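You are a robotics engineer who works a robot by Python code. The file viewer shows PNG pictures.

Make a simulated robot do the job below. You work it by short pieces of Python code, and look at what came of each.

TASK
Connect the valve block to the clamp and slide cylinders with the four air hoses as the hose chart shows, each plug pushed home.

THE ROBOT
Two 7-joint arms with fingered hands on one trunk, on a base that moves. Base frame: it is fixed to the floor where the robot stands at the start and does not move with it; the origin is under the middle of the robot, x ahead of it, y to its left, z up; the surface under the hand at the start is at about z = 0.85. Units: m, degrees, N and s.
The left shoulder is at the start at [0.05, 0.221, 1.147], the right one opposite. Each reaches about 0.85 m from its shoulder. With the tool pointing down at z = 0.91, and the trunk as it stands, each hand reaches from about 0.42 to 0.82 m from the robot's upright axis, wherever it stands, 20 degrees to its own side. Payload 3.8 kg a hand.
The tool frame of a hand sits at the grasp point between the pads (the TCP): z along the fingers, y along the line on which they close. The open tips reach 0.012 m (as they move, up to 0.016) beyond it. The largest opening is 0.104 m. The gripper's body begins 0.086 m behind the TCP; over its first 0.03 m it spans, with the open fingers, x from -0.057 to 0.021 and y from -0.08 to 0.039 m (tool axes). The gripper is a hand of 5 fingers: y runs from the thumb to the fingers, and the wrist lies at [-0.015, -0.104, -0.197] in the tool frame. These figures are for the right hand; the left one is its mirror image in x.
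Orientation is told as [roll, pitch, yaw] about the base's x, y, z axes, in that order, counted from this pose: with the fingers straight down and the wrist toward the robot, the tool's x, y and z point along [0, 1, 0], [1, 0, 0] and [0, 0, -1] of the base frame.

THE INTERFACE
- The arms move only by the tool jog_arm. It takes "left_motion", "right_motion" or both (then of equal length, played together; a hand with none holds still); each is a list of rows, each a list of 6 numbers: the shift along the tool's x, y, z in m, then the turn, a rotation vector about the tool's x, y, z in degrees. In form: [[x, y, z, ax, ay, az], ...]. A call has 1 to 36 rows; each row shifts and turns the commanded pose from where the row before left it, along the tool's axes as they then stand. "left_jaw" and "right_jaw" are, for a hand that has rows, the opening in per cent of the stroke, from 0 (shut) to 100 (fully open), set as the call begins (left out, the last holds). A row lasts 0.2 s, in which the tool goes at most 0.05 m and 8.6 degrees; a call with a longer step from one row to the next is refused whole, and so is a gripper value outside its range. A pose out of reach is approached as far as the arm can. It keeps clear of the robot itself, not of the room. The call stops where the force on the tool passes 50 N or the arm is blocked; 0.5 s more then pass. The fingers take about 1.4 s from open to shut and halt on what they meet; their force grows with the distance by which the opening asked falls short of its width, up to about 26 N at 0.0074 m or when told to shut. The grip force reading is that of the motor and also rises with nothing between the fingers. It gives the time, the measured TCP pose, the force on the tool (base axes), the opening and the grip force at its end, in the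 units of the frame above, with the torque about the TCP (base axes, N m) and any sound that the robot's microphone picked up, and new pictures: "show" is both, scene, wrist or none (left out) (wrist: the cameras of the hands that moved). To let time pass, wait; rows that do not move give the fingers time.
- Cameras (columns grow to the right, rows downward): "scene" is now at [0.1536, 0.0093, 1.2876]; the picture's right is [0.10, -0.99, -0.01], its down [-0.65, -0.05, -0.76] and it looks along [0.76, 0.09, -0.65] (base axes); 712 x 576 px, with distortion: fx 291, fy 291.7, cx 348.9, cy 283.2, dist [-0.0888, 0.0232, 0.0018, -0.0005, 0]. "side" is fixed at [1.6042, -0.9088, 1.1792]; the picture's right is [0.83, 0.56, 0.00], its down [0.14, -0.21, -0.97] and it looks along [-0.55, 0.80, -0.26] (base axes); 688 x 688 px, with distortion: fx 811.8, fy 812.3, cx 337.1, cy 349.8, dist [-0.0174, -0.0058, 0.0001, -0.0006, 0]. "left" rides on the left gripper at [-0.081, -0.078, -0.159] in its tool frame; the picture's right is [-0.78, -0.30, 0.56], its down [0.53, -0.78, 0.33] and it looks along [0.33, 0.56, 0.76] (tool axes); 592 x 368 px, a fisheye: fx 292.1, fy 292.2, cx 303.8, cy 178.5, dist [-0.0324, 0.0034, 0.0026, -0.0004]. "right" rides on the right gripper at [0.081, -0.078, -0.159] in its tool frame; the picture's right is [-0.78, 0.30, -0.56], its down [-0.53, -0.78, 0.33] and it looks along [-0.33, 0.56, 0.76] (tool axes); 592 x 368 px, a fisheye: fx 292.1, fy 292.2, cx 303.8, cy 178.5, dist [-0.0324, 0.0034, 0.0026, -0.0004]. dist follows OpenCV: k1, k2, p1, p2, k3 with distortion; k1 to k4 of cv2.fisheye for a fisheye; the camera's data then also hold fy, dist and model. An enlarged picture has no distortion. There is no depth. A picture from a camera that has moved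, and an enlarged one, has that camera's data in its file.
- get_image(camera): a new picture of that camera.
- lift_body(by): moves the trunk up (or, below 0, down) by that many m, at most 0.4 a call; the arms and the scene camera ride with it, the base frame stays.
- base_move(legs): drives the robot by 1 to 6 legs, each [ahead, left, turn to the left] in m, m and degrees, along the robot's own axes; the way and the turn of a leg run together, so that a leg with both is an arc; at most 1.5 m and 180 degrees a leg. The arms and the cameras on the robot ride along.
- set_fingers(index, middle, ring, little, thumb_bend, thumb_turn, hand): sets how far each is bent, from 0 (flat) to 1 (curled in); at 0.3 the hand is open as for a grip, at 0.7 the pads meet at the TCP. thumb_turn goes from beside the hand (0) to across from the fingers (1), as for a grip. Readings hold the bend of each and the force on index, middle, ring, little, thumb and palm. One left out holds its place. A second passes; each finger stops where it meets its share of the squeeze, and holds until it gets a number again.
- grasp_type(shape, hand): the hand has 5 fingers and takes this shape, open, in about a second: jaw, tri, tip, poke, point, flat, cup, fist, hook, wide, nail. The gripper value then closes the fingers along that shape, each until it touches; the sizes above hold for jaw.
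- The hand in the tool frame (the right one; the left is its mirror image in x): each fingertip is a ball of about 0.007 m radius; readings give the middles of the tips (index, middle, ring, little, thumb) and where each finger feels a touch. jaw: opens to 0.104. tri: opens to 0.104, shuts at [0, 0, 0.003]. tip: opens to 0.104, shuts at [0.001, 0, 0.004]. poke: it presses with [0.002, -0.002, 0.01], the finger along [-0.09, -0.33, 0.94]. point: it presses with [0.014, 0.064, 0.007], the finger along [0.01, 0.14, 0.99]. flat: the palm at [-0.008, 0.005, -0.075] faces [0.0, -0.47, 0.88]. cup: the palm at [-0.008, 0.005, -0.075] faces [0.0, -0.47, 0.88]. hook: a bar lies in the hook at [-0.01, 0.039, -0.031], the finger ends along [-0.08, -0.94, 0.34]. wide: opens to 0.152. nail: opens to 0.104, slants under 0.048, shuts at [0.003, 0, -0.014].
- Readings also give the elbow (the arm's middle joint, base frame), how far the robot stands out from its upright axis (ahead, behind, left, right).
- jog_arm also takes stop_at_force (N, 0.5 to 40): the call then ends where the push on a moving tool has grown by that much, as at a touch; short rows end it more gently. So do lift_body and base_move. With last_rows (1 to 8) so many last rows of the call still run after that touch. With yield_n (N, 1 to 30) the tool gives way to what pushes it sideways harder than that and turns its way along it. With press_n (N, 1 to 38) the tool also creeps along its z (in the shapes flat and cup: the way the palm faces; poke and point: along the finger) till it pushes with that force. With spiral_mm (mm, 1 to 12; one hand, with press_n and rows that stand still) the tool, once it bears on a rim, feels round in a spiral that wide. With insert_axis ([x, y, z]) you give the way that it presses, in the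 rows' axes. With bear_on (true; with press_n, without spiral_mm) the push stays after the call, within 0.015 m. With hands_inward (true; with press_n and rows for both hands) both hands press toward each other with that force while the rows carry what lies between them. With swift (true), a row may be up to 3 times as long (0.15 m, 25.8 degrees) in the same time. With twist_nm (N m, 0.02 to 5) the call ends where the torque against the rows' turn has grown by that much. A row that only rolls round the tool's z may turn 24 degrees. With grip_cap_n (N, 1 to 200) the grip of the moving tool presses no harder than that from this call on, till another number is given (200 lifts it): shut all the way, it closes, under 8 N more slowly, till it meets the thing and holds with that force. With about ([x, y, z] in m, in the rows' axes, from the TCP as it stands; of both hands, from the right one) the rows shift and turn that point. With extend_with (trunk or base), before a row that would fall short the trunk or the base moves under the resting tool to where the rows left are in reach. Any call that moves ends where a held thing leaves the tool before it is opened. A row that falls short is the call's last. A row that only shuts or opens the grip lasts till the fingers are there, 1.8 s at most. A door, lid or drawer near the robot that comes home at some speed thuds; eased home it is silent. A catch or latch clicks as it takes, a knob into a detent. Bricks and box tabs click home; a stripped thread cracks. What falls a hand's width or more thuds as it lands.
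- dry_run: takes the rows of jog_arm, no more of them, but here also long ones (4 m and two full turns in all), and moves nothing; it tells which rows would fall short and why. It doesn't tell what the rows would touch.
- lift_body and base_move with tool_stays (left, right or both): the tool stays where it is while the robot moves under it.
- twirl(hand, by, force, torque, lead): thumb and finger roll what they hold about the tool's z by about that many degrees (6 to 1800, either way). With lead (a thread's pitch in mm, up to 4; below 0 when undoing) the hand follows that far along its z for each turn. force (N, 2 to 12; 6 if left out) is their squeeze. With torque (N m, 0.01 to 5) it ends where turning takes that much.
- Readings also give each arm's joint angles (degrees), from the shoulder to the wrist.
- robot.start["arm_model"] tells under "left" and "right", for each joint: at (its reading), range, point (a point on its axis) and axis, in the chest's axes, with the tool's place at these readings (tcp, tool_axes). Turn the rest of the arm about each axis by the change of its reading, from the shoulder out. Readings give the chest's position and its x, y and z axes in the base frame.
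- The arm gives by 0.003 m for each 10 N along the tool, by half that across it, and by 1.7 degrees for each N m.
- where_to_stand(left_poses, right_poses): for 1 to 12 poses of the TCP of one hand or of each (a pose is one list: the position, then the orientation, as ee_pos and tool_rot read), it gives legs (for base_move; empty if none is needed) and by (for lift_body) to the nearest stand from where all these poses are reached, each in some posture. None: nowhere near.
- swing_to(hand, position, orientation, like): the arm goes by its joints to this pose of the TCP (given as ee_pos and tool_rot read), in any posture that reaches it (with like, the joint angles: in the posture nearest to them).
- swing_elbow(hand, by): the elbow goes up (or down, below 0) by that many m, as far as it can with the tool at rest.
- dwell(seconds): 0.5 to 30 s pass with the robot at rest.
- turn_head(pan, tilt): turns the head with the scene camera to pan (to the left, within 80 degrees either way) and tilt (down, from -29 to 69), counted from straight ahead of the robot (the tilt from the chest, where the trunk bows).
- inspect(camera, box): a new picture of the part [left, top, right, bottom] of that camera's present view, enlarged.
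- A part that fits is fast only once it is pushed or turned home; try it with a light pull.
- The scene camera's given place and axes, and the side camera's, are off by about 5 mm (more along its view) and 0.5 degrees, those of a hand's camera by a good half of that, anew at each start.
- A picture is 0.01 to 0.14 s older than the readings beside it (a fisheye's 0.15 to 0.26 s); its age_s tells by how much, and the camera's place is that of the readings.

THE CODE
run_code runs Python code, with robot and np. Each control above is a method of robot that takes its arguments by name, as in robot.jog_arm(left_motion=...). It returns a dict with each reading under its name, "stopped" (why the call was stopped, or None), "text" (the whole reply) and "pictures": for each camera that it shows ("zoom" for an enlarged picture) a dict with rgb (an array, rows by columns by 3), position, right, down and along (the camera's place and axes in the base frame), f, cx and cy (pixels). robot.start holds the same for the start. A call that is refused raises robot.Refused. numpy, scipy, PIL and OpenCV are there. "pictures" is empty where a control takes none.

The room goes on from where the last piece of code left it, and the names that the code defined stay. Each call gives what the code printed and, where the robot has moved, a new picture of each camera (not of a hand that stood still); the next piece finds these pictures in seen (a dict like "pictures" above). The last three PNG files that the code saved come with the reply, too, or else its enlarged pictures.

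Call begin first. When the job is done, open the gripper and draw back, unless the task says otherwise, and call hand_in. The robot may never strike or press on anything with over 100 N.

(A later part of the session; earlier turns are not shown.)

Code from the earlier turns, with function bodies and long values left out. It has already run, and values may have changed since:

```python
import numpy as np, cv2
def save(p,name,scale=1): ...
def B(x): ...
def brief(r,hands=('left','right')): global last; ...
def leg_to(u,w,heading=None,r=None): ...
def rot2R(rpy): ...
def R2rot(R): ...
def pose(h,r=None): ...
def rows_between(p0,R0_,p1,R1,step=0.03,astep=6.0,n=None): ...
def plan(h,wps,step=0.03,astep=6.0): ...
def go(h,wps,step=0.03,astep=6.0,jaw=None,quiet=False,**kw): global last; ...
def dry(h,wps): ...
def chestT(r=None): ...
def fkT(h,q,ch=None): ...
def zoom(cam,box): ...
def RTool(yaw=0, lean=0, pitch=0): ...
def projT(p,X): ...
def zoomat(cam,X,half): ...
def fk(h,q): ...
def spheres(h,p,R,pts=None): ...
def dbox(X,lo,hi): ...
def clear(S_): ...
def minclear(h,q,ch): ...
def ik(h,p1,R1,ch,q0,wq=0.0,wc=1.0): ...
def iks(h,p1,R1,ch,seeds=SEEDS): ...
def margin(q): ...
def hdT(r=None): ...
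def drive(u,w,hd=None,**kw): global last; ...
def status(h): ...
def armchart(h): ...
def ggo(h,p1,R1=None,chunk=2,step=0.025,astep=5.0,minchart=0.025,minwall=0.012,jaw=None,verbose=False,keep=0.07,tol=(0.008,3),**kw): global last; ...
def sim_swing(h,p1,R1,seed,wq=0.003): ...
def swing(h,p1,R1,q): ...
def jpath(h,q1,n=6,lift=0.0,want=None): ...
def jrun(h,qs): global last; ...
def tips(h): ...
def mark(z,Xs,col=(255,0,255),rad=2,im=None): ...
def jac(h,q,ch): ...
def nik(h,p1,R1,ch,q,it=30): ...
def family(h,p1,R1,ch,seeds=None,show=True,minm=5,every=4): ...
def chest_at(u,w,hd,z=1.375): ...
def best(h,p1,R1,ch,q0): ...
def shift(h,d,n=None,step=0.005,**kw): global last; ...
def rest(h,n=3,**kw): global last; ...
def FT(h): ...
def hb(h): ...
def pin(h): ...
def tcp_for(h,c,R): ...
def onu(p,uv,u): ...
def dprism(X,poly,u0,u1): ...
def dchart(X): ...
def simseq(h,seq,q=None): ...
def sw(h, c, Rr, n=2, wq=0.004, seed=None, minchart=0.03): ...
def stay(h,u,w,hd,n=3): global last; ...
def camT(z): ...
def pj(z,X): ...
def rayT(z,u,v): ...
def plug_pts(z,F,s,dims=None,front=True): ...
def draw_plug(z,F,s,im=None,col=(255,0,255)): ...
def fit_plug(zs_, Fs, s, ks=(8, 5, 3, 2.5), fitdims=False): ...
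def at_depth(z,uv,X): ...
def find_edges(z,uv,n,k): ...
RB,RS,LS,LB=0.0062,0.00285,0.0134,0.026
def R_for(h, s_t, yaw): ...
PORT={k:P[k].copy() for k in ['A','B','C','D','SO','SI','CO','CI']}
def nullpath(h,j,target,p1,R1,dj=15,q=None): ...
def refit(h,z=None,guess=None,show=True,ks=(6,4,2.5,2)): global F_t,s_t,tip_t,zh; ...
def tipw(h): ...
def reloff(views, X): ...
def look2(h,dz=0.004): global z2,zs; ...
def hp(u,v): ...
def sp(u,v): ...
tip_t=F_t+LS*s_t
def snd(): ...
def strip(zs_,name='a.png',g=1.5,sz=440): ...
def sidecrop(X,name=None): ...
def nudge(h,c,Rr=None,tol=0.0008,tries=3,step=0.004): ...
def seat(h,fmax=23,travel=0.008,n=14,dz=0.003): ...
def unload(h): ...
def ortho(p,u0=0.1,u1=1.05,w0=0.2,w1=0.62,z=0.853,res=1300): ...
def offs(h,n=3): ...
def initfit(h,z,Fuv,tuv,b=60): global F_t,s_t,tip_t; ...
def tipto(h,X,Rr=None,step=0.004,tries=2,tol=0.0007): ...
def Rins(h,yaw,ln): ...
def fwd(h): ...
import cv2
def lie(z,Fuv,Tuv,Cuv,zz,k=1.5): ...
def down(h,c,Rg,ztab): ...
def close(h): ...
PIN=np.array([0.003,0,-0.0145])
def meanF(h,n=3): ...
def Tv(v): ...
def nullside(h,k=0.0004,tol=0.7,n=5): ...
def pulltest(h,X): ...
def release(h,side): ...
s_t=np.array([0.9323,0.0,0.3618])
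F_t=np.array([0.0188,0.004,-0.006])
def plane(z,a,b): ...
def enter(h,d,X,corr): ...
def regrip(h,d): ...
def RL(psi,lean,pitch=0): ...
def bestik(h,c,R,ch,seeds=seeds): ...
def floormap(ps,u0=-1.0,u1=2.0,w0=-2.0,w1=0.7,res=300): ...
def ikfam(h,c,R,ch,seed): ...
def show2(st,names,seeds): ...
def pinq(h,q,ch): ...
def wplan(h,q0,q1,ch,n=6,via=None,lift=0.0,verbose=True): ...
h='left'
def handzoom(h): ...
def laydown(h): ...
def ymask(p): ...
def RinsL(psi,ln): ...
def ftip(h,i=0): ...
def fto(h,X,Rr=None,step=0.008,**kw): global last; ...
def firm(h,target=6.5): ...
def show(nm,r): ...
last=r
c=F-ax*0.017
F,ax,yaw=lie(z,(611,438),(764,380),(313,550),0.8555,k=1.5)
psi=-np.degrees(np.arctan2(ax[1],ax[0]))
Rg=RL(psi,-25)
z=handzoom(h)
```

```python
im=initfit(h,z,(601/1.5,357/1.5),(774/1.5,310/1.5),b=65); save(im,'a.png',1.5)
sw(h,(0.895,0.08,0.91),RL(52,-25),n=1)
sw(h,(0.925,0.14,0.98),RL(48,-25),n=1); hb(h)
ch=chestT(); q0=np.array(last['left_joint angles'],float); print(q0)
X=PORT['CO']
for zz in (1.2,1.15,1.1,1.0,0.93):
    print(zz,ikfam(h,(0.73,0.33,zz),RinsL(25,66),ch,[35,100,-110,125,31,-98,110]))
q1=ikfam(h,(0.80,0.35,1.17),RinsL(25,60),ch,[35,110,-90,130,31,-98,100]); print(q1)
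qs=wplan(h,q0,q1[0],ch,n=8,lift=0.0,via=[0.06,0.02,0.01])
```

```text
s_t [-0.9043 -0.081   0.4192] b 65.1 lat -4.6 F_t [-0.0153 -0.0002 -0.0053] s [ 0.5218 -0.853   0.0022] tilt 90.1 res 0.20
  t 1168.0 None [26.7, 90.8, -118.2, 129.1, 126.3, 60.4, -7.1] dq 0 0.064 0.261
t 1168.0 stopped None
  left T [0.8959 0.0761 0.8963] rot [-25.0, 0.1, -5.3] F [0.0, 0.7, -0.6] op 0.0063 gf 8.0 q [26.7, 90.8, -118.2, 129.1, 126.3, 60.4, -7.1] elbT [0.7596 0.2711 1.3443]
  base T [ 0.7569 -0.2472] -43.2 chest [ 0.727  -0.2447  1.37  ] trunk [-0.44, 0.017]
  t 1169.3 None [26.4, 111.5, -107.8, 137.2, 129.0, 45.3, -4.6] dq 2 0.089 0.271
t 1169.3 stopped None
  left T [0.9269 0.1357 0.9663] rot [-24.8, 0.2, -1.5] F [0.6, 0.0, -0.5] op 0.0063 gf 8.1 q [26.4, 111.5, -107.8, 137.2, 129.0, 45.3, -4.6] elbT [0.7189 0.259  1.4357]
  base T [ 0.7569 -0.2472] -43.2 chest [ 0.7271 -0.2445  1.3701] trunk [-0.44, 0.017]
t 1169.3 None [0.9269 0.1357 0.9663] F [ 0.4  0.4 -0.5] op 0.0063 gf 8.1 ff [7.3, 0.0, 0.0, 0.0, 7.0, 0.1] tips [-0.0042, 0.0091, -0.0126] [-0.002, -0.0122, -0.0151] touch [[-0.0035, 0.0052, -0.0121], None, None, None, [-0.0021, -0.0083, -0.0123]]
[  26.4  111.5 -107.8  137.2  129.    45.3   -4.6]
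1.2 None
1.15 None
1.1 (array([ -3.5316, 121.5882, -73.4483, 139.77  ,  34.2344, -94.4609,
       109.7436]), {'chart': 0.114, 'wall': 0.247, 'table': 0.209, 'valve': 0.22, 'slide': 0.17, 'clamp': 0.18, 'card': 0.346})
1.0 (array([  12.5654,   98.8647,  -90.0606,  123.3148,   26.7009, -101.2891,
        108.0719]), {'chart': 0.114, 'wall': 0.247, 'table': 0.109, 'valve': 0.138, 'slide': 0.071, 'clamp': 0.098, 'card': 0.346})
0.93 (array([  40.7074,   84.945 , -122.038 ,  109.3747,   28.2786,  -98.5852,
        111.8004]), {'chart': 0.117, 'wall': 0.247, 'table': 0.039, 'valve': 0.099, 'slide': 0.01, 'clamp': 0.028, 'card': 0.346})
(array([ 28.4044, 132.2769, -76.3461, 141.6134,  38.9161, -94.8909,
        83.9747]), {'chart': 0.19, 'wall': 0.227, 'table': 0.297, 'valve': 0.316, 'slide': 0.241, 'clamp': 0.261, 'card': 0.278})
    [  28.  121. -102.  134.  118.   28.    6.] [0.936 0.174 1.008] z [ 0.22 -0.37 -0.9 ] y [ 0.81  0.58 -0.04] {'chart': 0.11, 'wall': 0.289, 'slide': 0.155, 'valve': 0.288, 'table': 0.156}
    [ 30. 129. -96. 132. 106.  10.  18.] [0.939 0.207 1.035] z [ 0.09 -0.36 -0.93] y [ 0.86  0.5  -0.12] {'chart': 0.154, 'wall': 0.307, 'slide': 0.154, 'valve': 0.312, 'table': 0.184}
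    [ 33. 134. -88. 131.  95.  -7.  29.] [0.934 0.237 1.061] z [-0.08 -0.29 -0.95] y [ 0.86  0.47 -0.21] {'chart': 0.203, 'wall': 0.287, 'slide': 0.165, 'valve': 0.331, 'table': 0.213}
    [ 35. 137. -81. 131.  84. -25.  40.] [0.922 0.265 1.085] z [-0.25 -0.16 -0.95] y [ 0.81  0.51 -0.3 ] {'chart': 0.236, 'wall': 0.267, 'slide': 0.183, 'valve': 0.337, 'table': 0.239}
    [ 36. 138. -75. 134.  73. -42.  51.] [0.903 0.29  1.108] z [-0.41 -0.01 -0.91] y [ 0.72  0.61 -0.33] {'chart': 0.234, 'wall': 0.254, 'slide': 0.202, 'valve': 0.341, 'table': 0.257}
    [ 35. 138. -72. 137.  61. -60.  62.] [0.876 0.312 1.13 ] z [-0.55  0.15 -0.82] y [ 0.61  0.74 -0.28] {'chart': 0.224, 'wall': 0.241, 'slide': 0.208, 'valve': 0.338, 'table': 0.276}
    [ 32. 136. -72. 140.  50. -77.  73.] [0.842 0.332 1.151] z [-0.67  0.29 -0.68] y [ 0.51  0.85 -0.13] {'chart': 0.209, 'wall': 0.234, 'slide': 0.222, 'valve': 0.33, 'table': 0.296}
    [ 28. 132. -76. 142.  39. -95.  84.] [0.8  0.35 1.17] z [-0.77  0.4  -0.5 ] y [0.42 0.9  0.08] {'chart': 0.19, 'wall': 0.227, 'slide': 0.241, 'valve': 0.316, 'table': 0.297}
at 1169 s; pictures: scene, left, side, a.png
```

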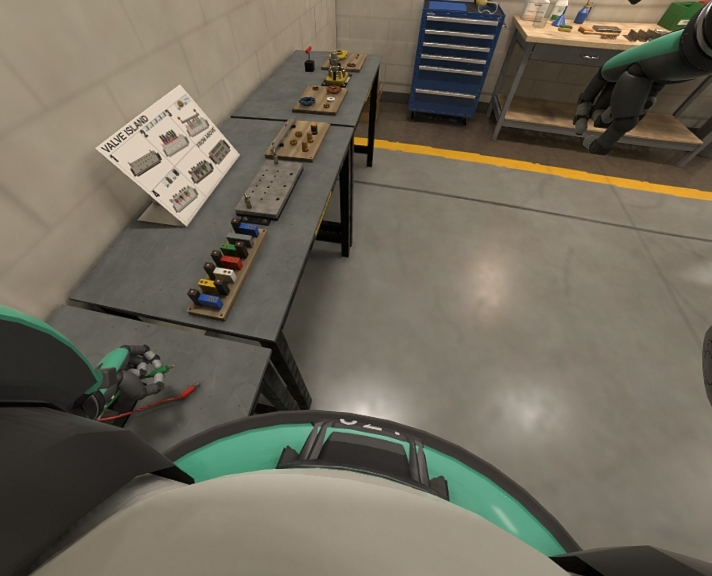

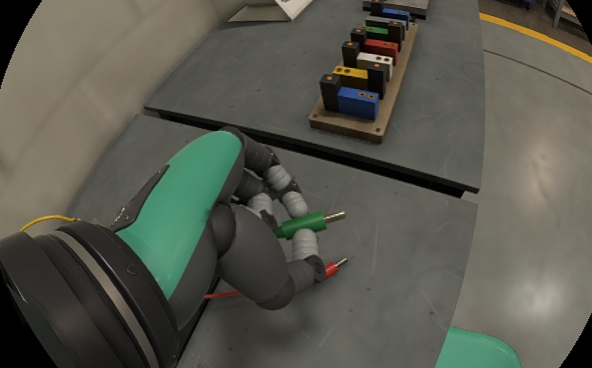

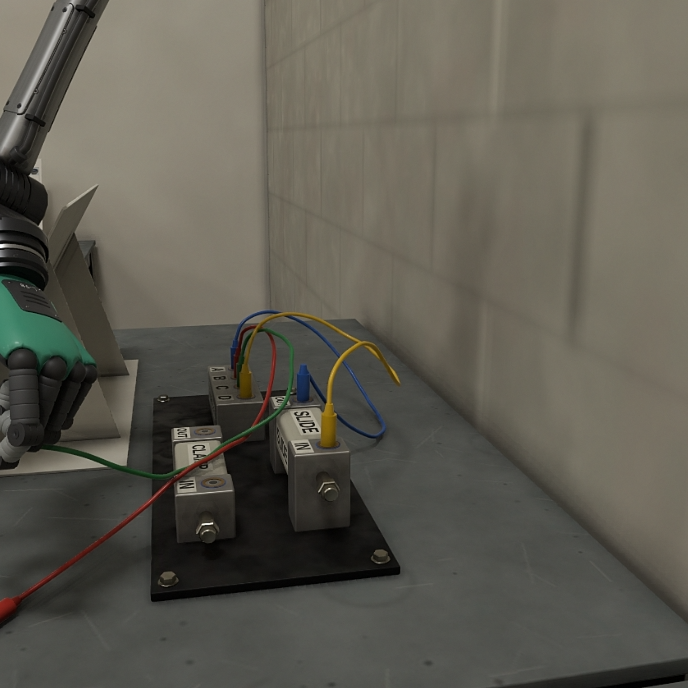

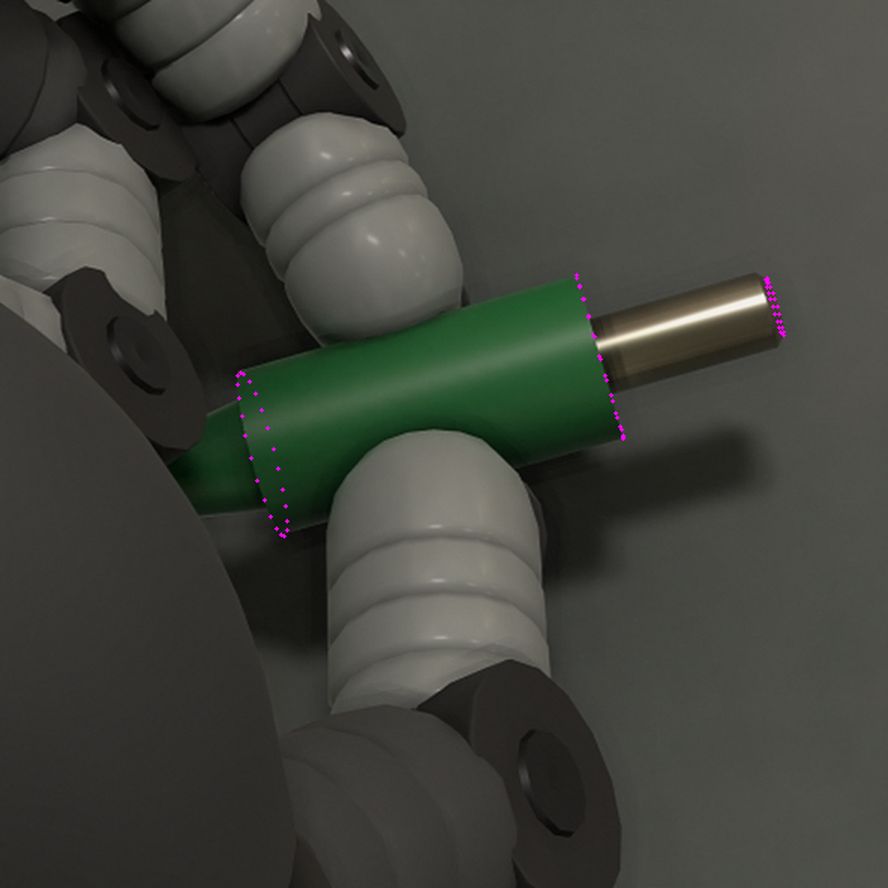

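```python
jrun(h,qs[:4]); hb(h)
save(zoom('side',[60,220,420,580]),'a.png',1.3)
```

```text
t 1170.2 None [28.1, 121.3, -102.4, 134.2, 117.3, 28.0, 6.8] dq 0 0.109 0.289
  t 1171.3 None [32.0, 128.8, -96.6, 131.7, 106.3, 9.4, 17.1] dq 2 0.153 0.308
  t 1172.3 None [32.9, 134.0, -88.2, 130.8, 94.1, -7.1, 29.6] dq 1 0.204 0.287
  t 1173.4 None [33.8, 137.3, -80.4, 131.5, 85.1, -24.3, 38.9] dq 1 0.237 0.267
t 1173.4 stopped None
  left T [0.9173 0.2648 1.0724] rot [-0.4, 17.5, -11.5] F [0.1, 0.7, -0.5] op 0.0063 gf 8.5 q [33.8, 137.3, -80.4, 131.5, 85.1, -24.3, 38.9] elbT [0.659  0.1954 1.5335]
  base T [ 0.7569 -0.2472] -43.2 chest [ 0.7267 -0.244   1.3691] trunk [-0.44, 0.017]
t 1173.4 None [0.9173 0.2648 1.0724] F [-0.4  0.6 -0.5] op 0.0063 gf 8.5 ff [6.9, 0.0, 0.0, 0.0, 6.7, 0.0] tips [-0.0037, 0.0091, -0.0139] [-0.002, -0.0122, -0.0151] touch [[-0.002, 0.0049, -0.0125], None, None, None, [-0.0019, -0.0077, -0.0121]]
at 1173 s; pictures: scene, left, side, a.png
```

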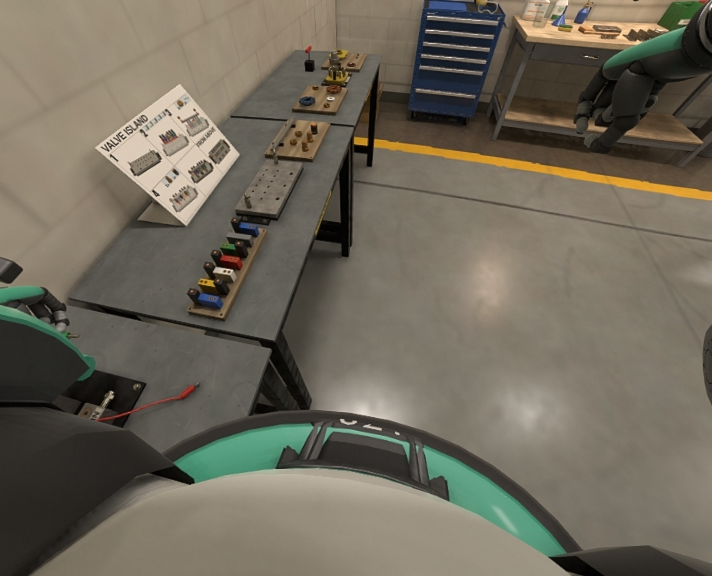

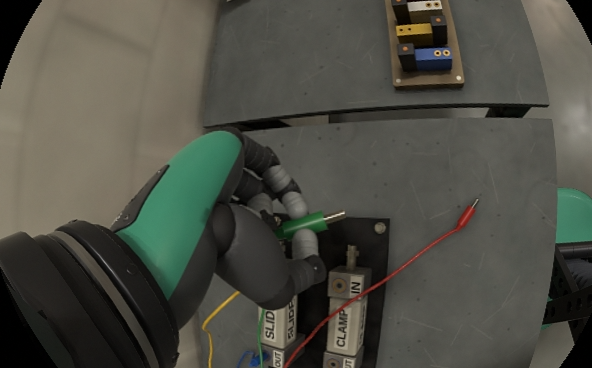

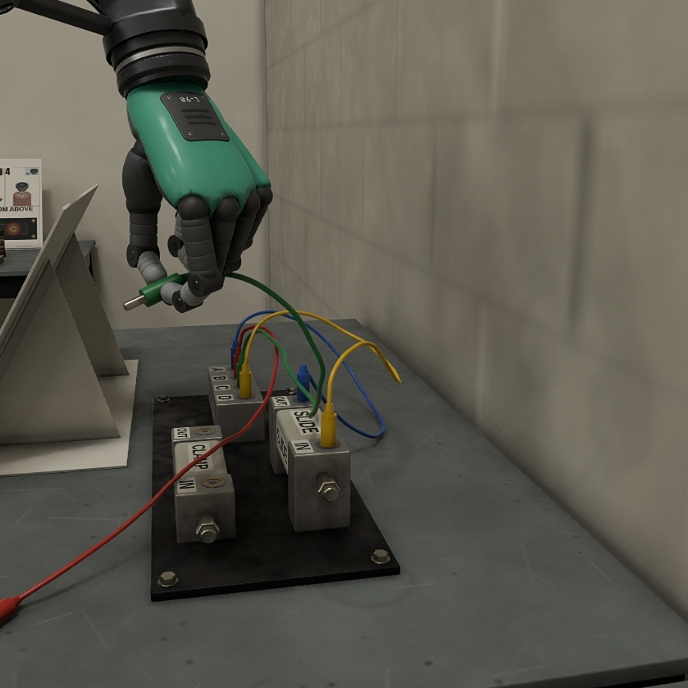

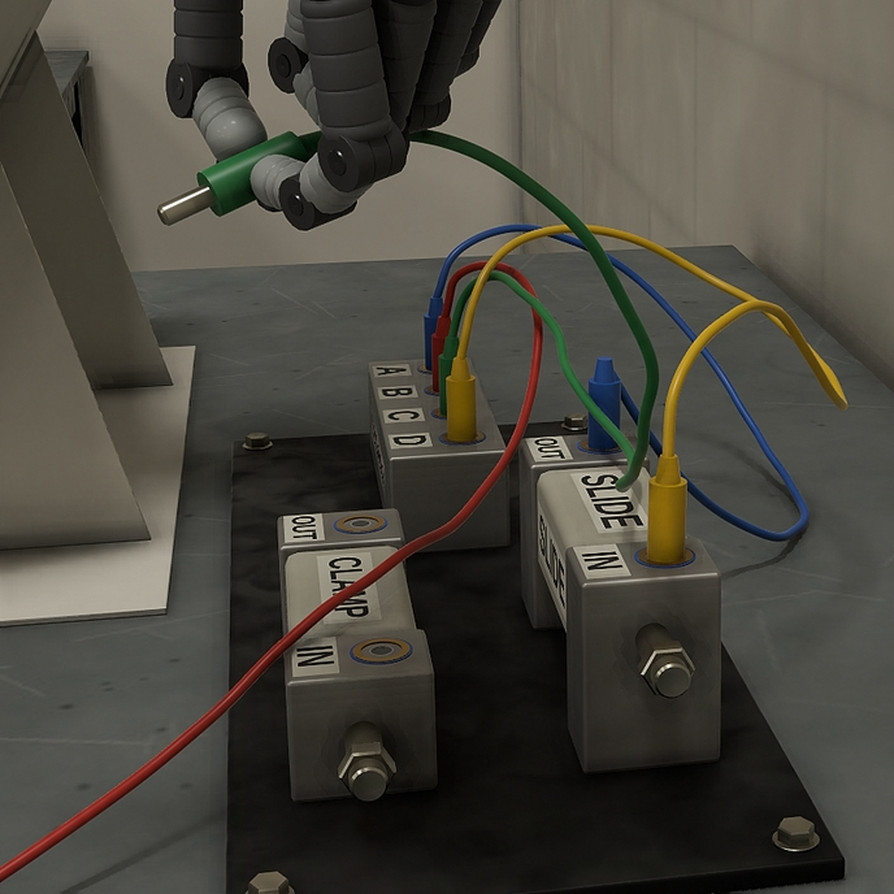

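```python
jrun(h,qs[4:]); hb(h)
save(zoom('side',[60,160,440,540]),'a.png',1.3)
```

```text
t 1174.4 None [34.0, 138.6, -74.8, 133.9, 72.9, -40.7, 51.2] dq 2 0.233 0.254
  t 1175.5 None [33.9, 137.8, -71.6, 137.1, 61.5, -59.3, 62.2] dq 1 0.225 0.239
  t 1176.5 None [32.2, 135.6, -72.1, 140.0, 50.3, -77.3, 72.8] dq 0 0.21 0.232
  t 1177.6 None [27.9, 132.8, -76.2, 141.7, 39.1, -94.3, 84.1] dq 1 0.189 0.226
t 1177.6 stopped None
  left T [0.7846 0.3574 1.1664] rot [60.1, -4.6, 21.7] F [-0.3, 0.0, -0.9] op 0.0056 gf 8.3 q [27.9, 132.8, -76.2, 141.7, 39.1, -94.3, 84.1] elbT [0.6891 0.2108 1.53  ]
  base T [ 0.7569 -0.2472] -43.2 chest [ 0.7273 -0.2438  1.3703] trunk [-0.44, 0.017]
t 1177.6 None [0.7846 0.3574 1.1664] F [-0.2 -0.2 -0.9] op 0.0056 gf 8.3 ff [9.6, 0.0, 0.1, 0.1, 9.2, 0.0] tips [-0.0052, 0.009, -0.0131] [-0.0016, -0.013, -0.0154] touch [[-0.0025, 0.0043, -0.0108], None, None, None, [-0.0028, -0.0078, -0.0109]]
at 1178 s; pictures: scene, left, side, a.png
```

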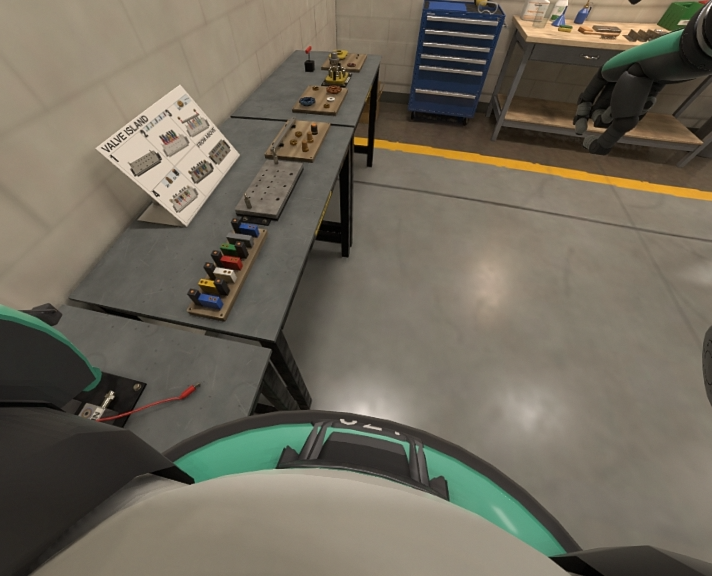

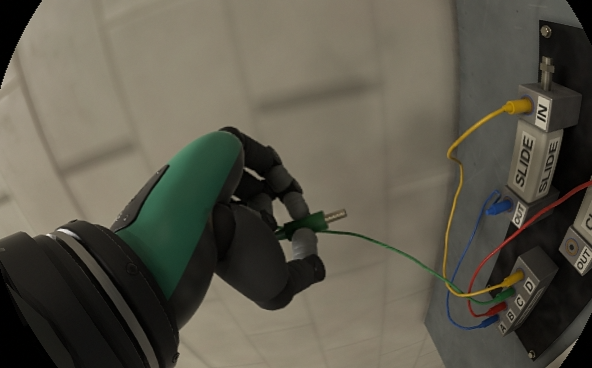

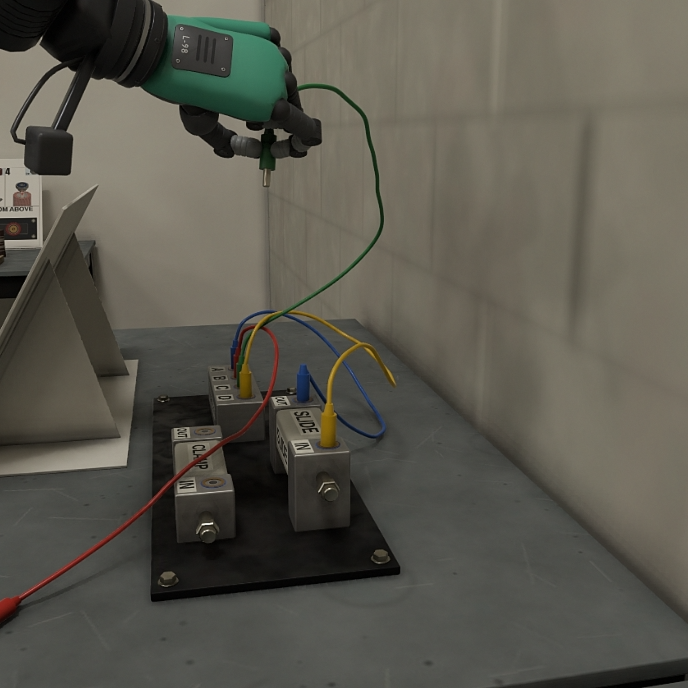

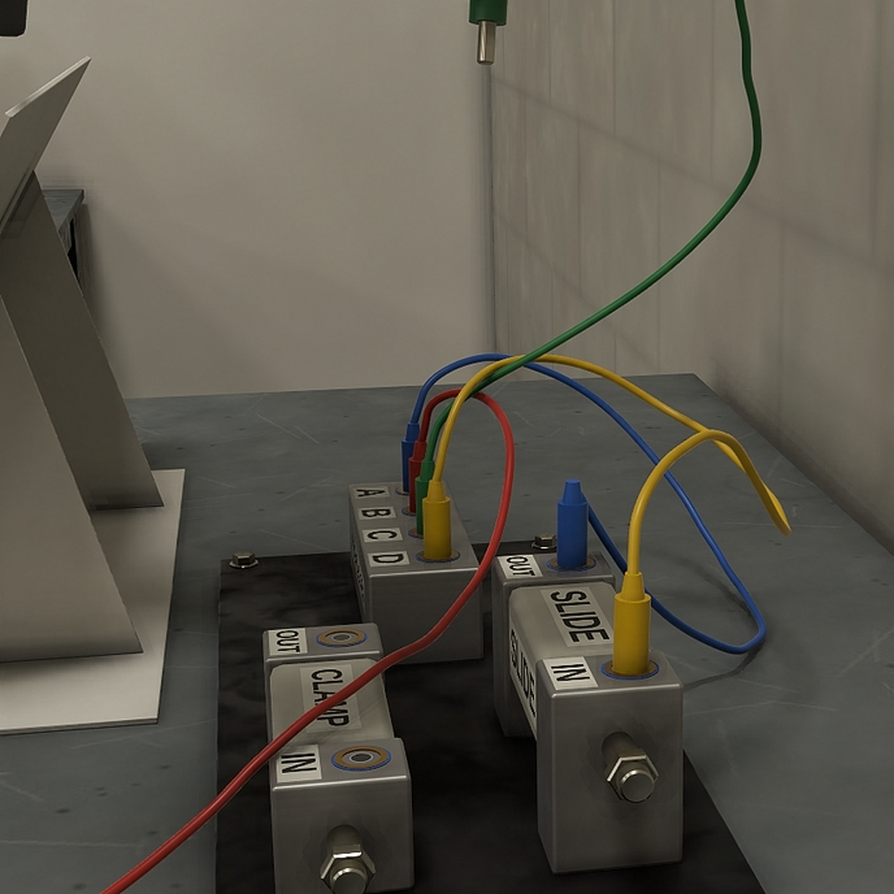

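```python
z=handzoom(h); save(z,'a.png',1.5); ch=chestT()
for psi in (15,25,35,45):
    print(psi,ikfam(h,X+[0,0,0.014],RinsL(psi,68),ch,[40,85,-122,110,28,-98,112]))
sw(h,(0.73,0.315,1.05),RinsL(30,66),n=3); hb(h)
```

```text
15 (array([  39.5201,   78.6855, -122.9416,  105.3433,   41.5726,  -98.295 ,
        117.9786]), {'chart': 0.12, 'wall': 0.271, 'table': 0.014, 'valve': 0.087, 'slide': 0.033, 'clamp': 0.006, 'card': 0.352})
25 (array([  35.6193,   77.7789, -123.1693,  108.11  ,   31.5298, -101.1017,
        119.3794]), {'chart': 0.096, 'wall': 0.272, 'table': 0.014, 'valve': 0.082, 'slide': 0.039, 'clamp': 0.005, 'card': 0.362})
35 (array([  30.9618,   76.7402, -123.2142,  109.7843,   21.2235, -104.0764,
        120.088 ]), {'chart': 0.068, 'wall': 0.274, 'table': 0.014, 'valve': 0.076, 'slide': 0.046, 'clamp': 0.005, 'card': 0.363})
45 (array([  25.6409,   75.668 , -122.9662,  110.3038,   10.6308, -107.0135,
        120.0192]), {'chart': 0.035, 'wall': 0.275, 'table': 0.014, 'valve': 0.07, 'slide': 0.053, 'clamp': 0.005, 'card': 0.366})
  t 1180.8 None [13.7, 127.1, -76.5, 141.7, 34.5, -93.8, 97.2] dq 1 0.154 0.24
  t 1182.3 None [-13.0, 121.9, -64.3, 139.8, 34.7, -92.7, 113.2] dq 2 0.124 0.252
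  t 1183.8 None [-37.6, 115.2, -49.5, 135.9, 33.4, -95.7, 123.5] dq 4 0.091 0.267
t 1183.8 stopped None
  left T [0.7167 0.3218 1.0474] rot [65.7, -4.6, 16.4] F [-0.7, 0.4, -0.3] op 0.0056 gf 7.8 q [-37.6, 115.2, -49.5, 135.9, 33.4, -95.7, 123.5] elbT [0.8422 0.2507 1.4393]
  base T [ 0.7569 -0.2472] -43.2 chest [ 0.7258 -0.2446  1.3703] trunk [-0.44, 0.017]
t 1183.8 None [0.7167 0.3218 1.0474] F [-0.8 -0.2 -0.3] op 0.0056 gf 7.8 ff [7.3, 0.0, 0.0, 0.1, 7.5, 0.0] tips [-0.0038, 0.0078, -0.0135] [-0.0032, -0.013, -0.0152] touch [[-0.0021, 0.0043, -0.0109], None, None, None, [-0.003, -0.0078, -0.0113]]
at 1184 s; pictures: scene, left, side, a.png
```

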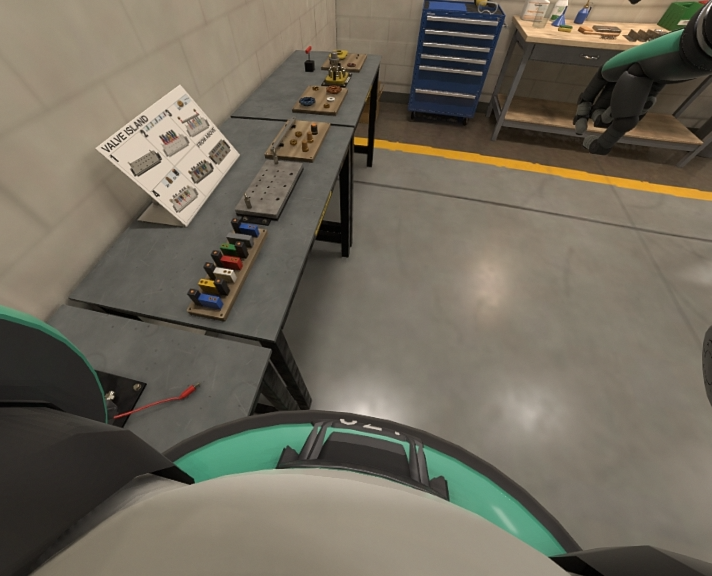

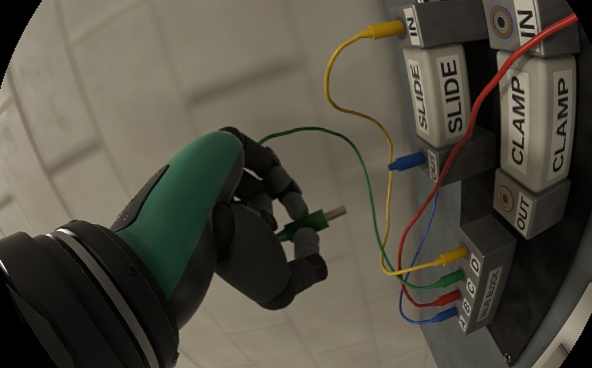

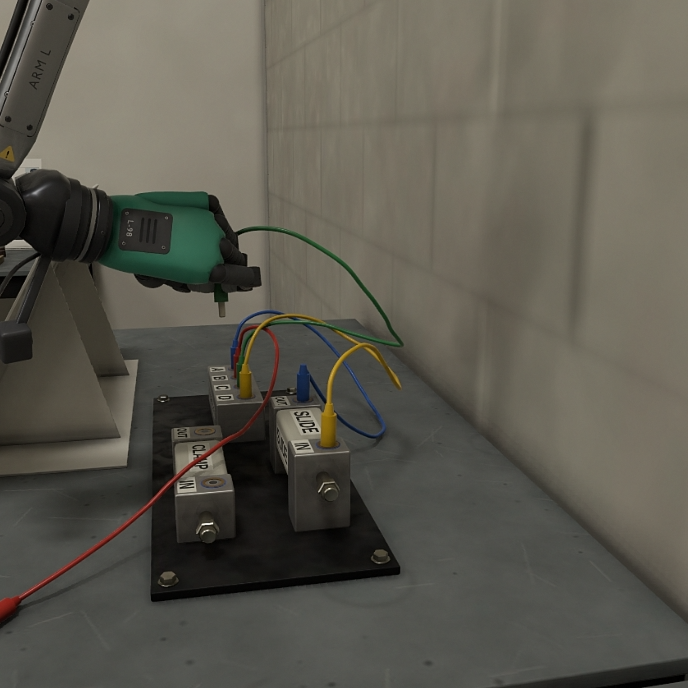

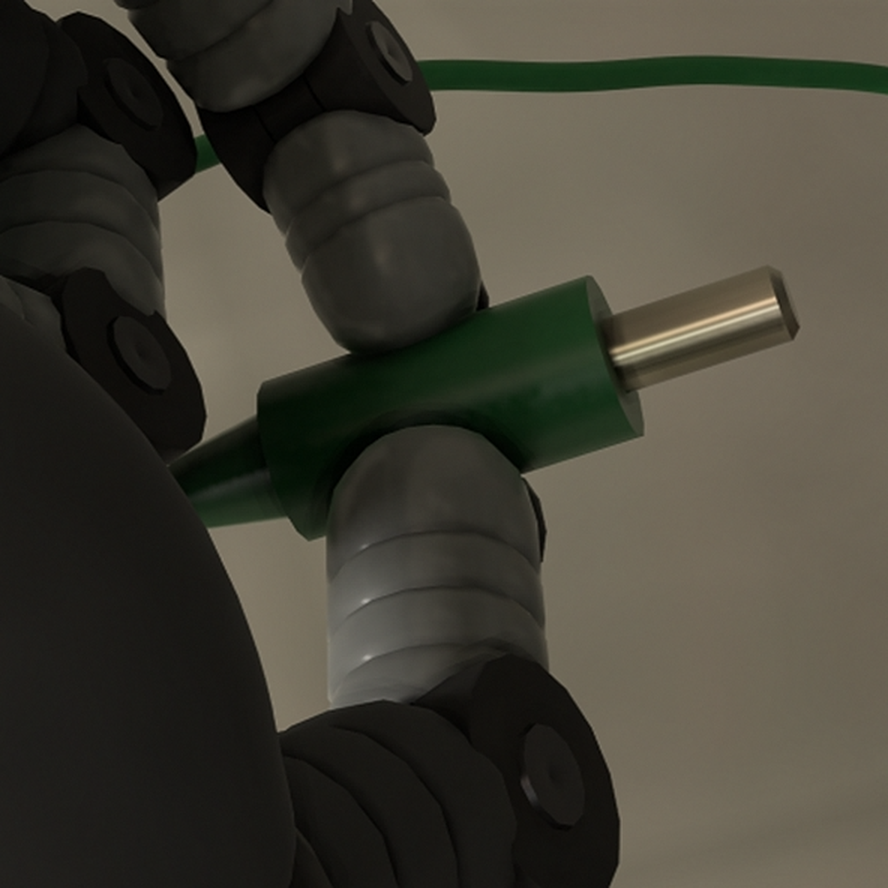

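```python
z=handzoom(h); zs_=zoomat('side',tipw(h)+[0,0,0.012],28); save(z,'a.png',1.5); save(np.clip(zs_['rgb']*1.5,0,255).astype(np.uint8),'b.png',1.2)
```

```text
at 1184 s; pictures: a.png, b.png
```

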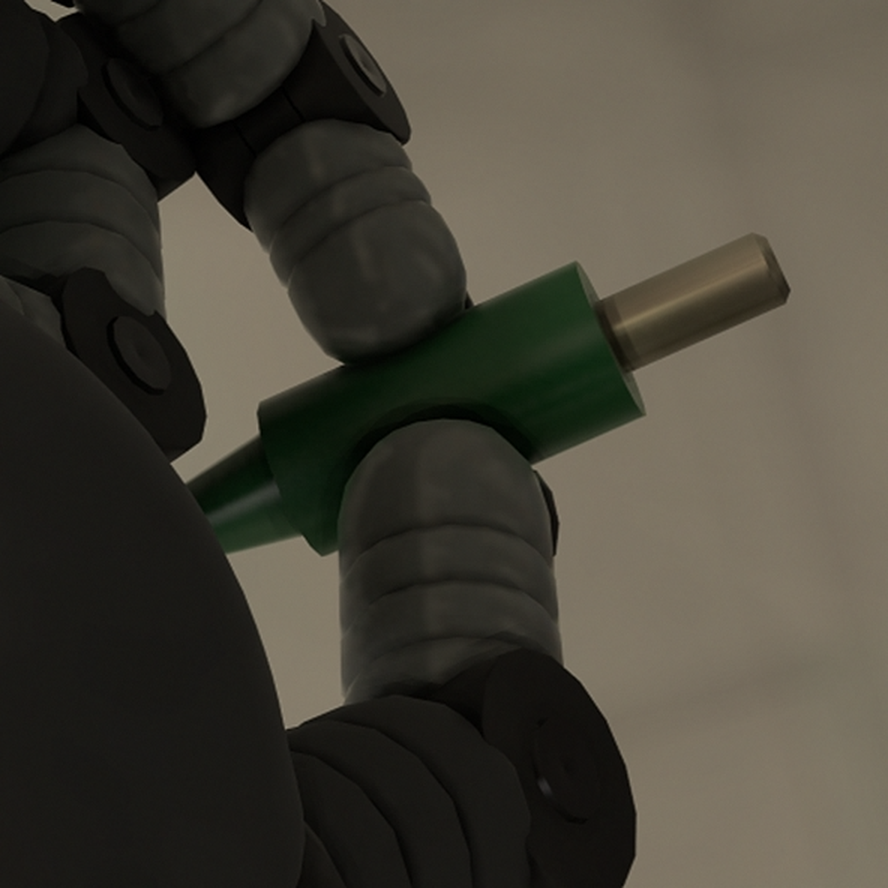

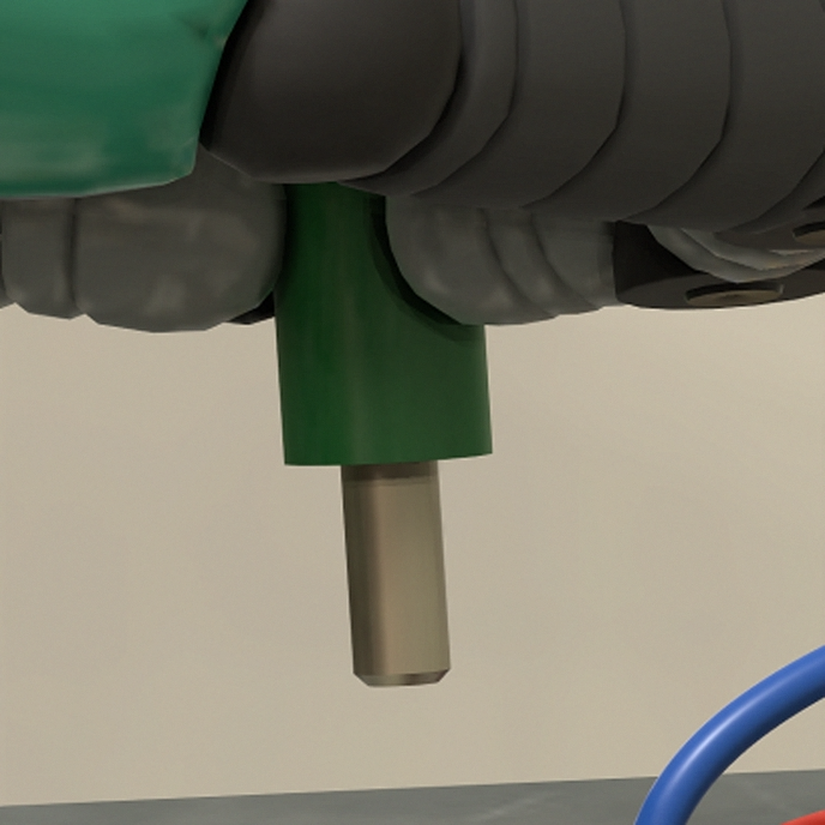

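```python
def fit2(h,z,Fz,tz,zs_,Fs_,ts_):
    global s_t,F_t,tip_t
    p,R=pose(h); F0=p+R@F_t
    n1=np.cross(rayT(z,*Fz)[1],rayT(z,*tz)[1]); n2=np.cross(rayT(zs_,*Fs_)[1],rayT(zs_,*ts_)[1])
    s=np.cross(n1,n2); s/=np.linalg.norm(s); s*=-np.sign(s[2]); print('planes',s)
    F1=at_depth(z,Fz,F0); F2=at_depth(zs_,Fs_,F0)
    s,Fs,_,res=fit_plug([z,zs_],[F1,F2],s,ks=(4,3,2.5,2))
    s_t=R.T@s; F_t=R.T@(Fs[0]-p); tip_t=F_t+LS*s_t
    print('s',s,'s_t',s_t,'b %.1f lat %.1f'%(np.degrees(np.arctan2(abs(s_t[0]),s_t[2])),np.degrees(np.arcsin(s_t[1]))),'res',res)
    save(np.hstack([cv2.resize(np.clip(draw_plug(a,b,s)*1.0,0,255).astype(np.uint8),(650,650)) for a,b in ((z,Fs[0]),(zs_,Fs[1]))]),'a.png')
fit2(h,z,(611/1.5,338/1.5),(776/1.5,263/1.5),zs_,(389/1.2,459/1.2),(403/1.2,683/1.2))
```

```text
planes [ 0.1575  0.0139 -0.9874]
s [ 0.1417  0.0152 -0.9898] s_t [-0.9526  0.0047  0.3041] b 72.3 lat 0.3 res 0.5116551403925556
at 1184 s; pictures: a.png
```

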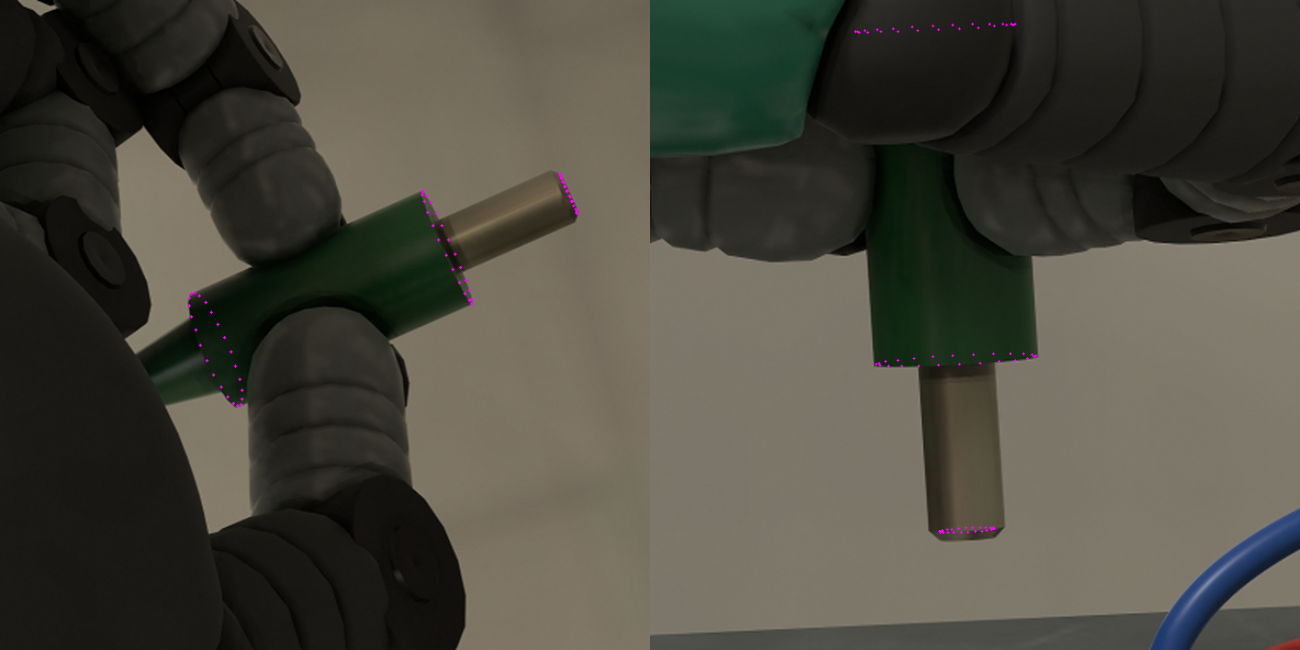

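```python
Rr=RinsL(25,69.5)
def pin_for_tip(Xt,R): return np.array(Xt)-R@tip_t+R@(PIN*[-1,1,1])
sw(h,pin_for_tip(X+[0.002,-0.001,0.075],Rr),Rr,n=2); 
sw(h,pin_for_tip(X+[0.002,-0.001,0.035],Rr),Rr,n=1)
tipto(h,X+[0.002,-0.001,0.004+0.012],Rr,step=0.008); hb(h)
look2(h,dz=0.005); z=handzoom(h); save(z,'a.png',1.5)
```

```text
t 1184.8 None [-39.0, 108.3, -46.6, 131.9, 34.5, -98.2, 119.0] dq 4 0.089 0.269
  t 1185.6 None [-40.1, 101.1, -44.2, 127.6, 34.3, -100.5, 114.4] dq 3 0.086 0.261
t 1185.6 stopped None
  left T [0.6921 0.303  1.0001] rot [69.6, 0.5, 21.3] F [-0.9, 0.7, -0.8] op 0.0057 gf 7.8 q [-40.1, 101.1, -44.2, 127.6, 34.3, -100.5, 114.4] elbT [0.8035 0.2685 1.3862]
  base T [ 0.7569 -0.2472] -43.2 chest [ 0.7282 -0.2432  1.3688] trunk [-0.44, 0.017]
  t 1186.8 None [-40.2, 90.0, -41.5, 119.9, 27.7, -103.8, 108.5] dq 1 0.095 0.261
t 1186.8 stopped None
  left T [0.6928 0.3019 0.9607] rot [69.5, 0.5, 21.3] F [1.1, 0.3, -0.1] op 0.0057 gf 7.9 q [-40.2, 90.0, -41.5, 119.9, 27.7, -103.8, 108.5] elbT [0.766  0.2681 1.3425]
  base T [ 0.7569 -0.2471] -43.2 chest [ 0.7269 -0.2447  1.3707] trunk [-0.44, 0.017]
  tip err [-1.7  1.  -1.1] [-39.0, 84.7, -41.1, 115.6, 24.6, -104.5, 105.4] {'chart': 0.095, 'wall': 0.264, 'table': 0.048, 'valve': 0.097, 'slide': 0.043, 'clamp': 0.033, 'card': 0.374}
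t 1189.4 None [0.6919 0.3032 0.9401] F [-0.3 -0.7  0. ] op 0.0056 gf 8.0 ff [7.0, 0.0, 0.1, 0.1, 6.5, 0.0] tips [-0.0035, 0.0088, -0.0128] [-0.0022, -0.0135, -0.0151] touch [[-0.0021, 0.0035, -0.0105], None, None, None, [-0.0022, -0.0074, -0.0117]]
at 1189 s; pictures: scene, left, side, b.png, c.png, a.png
```

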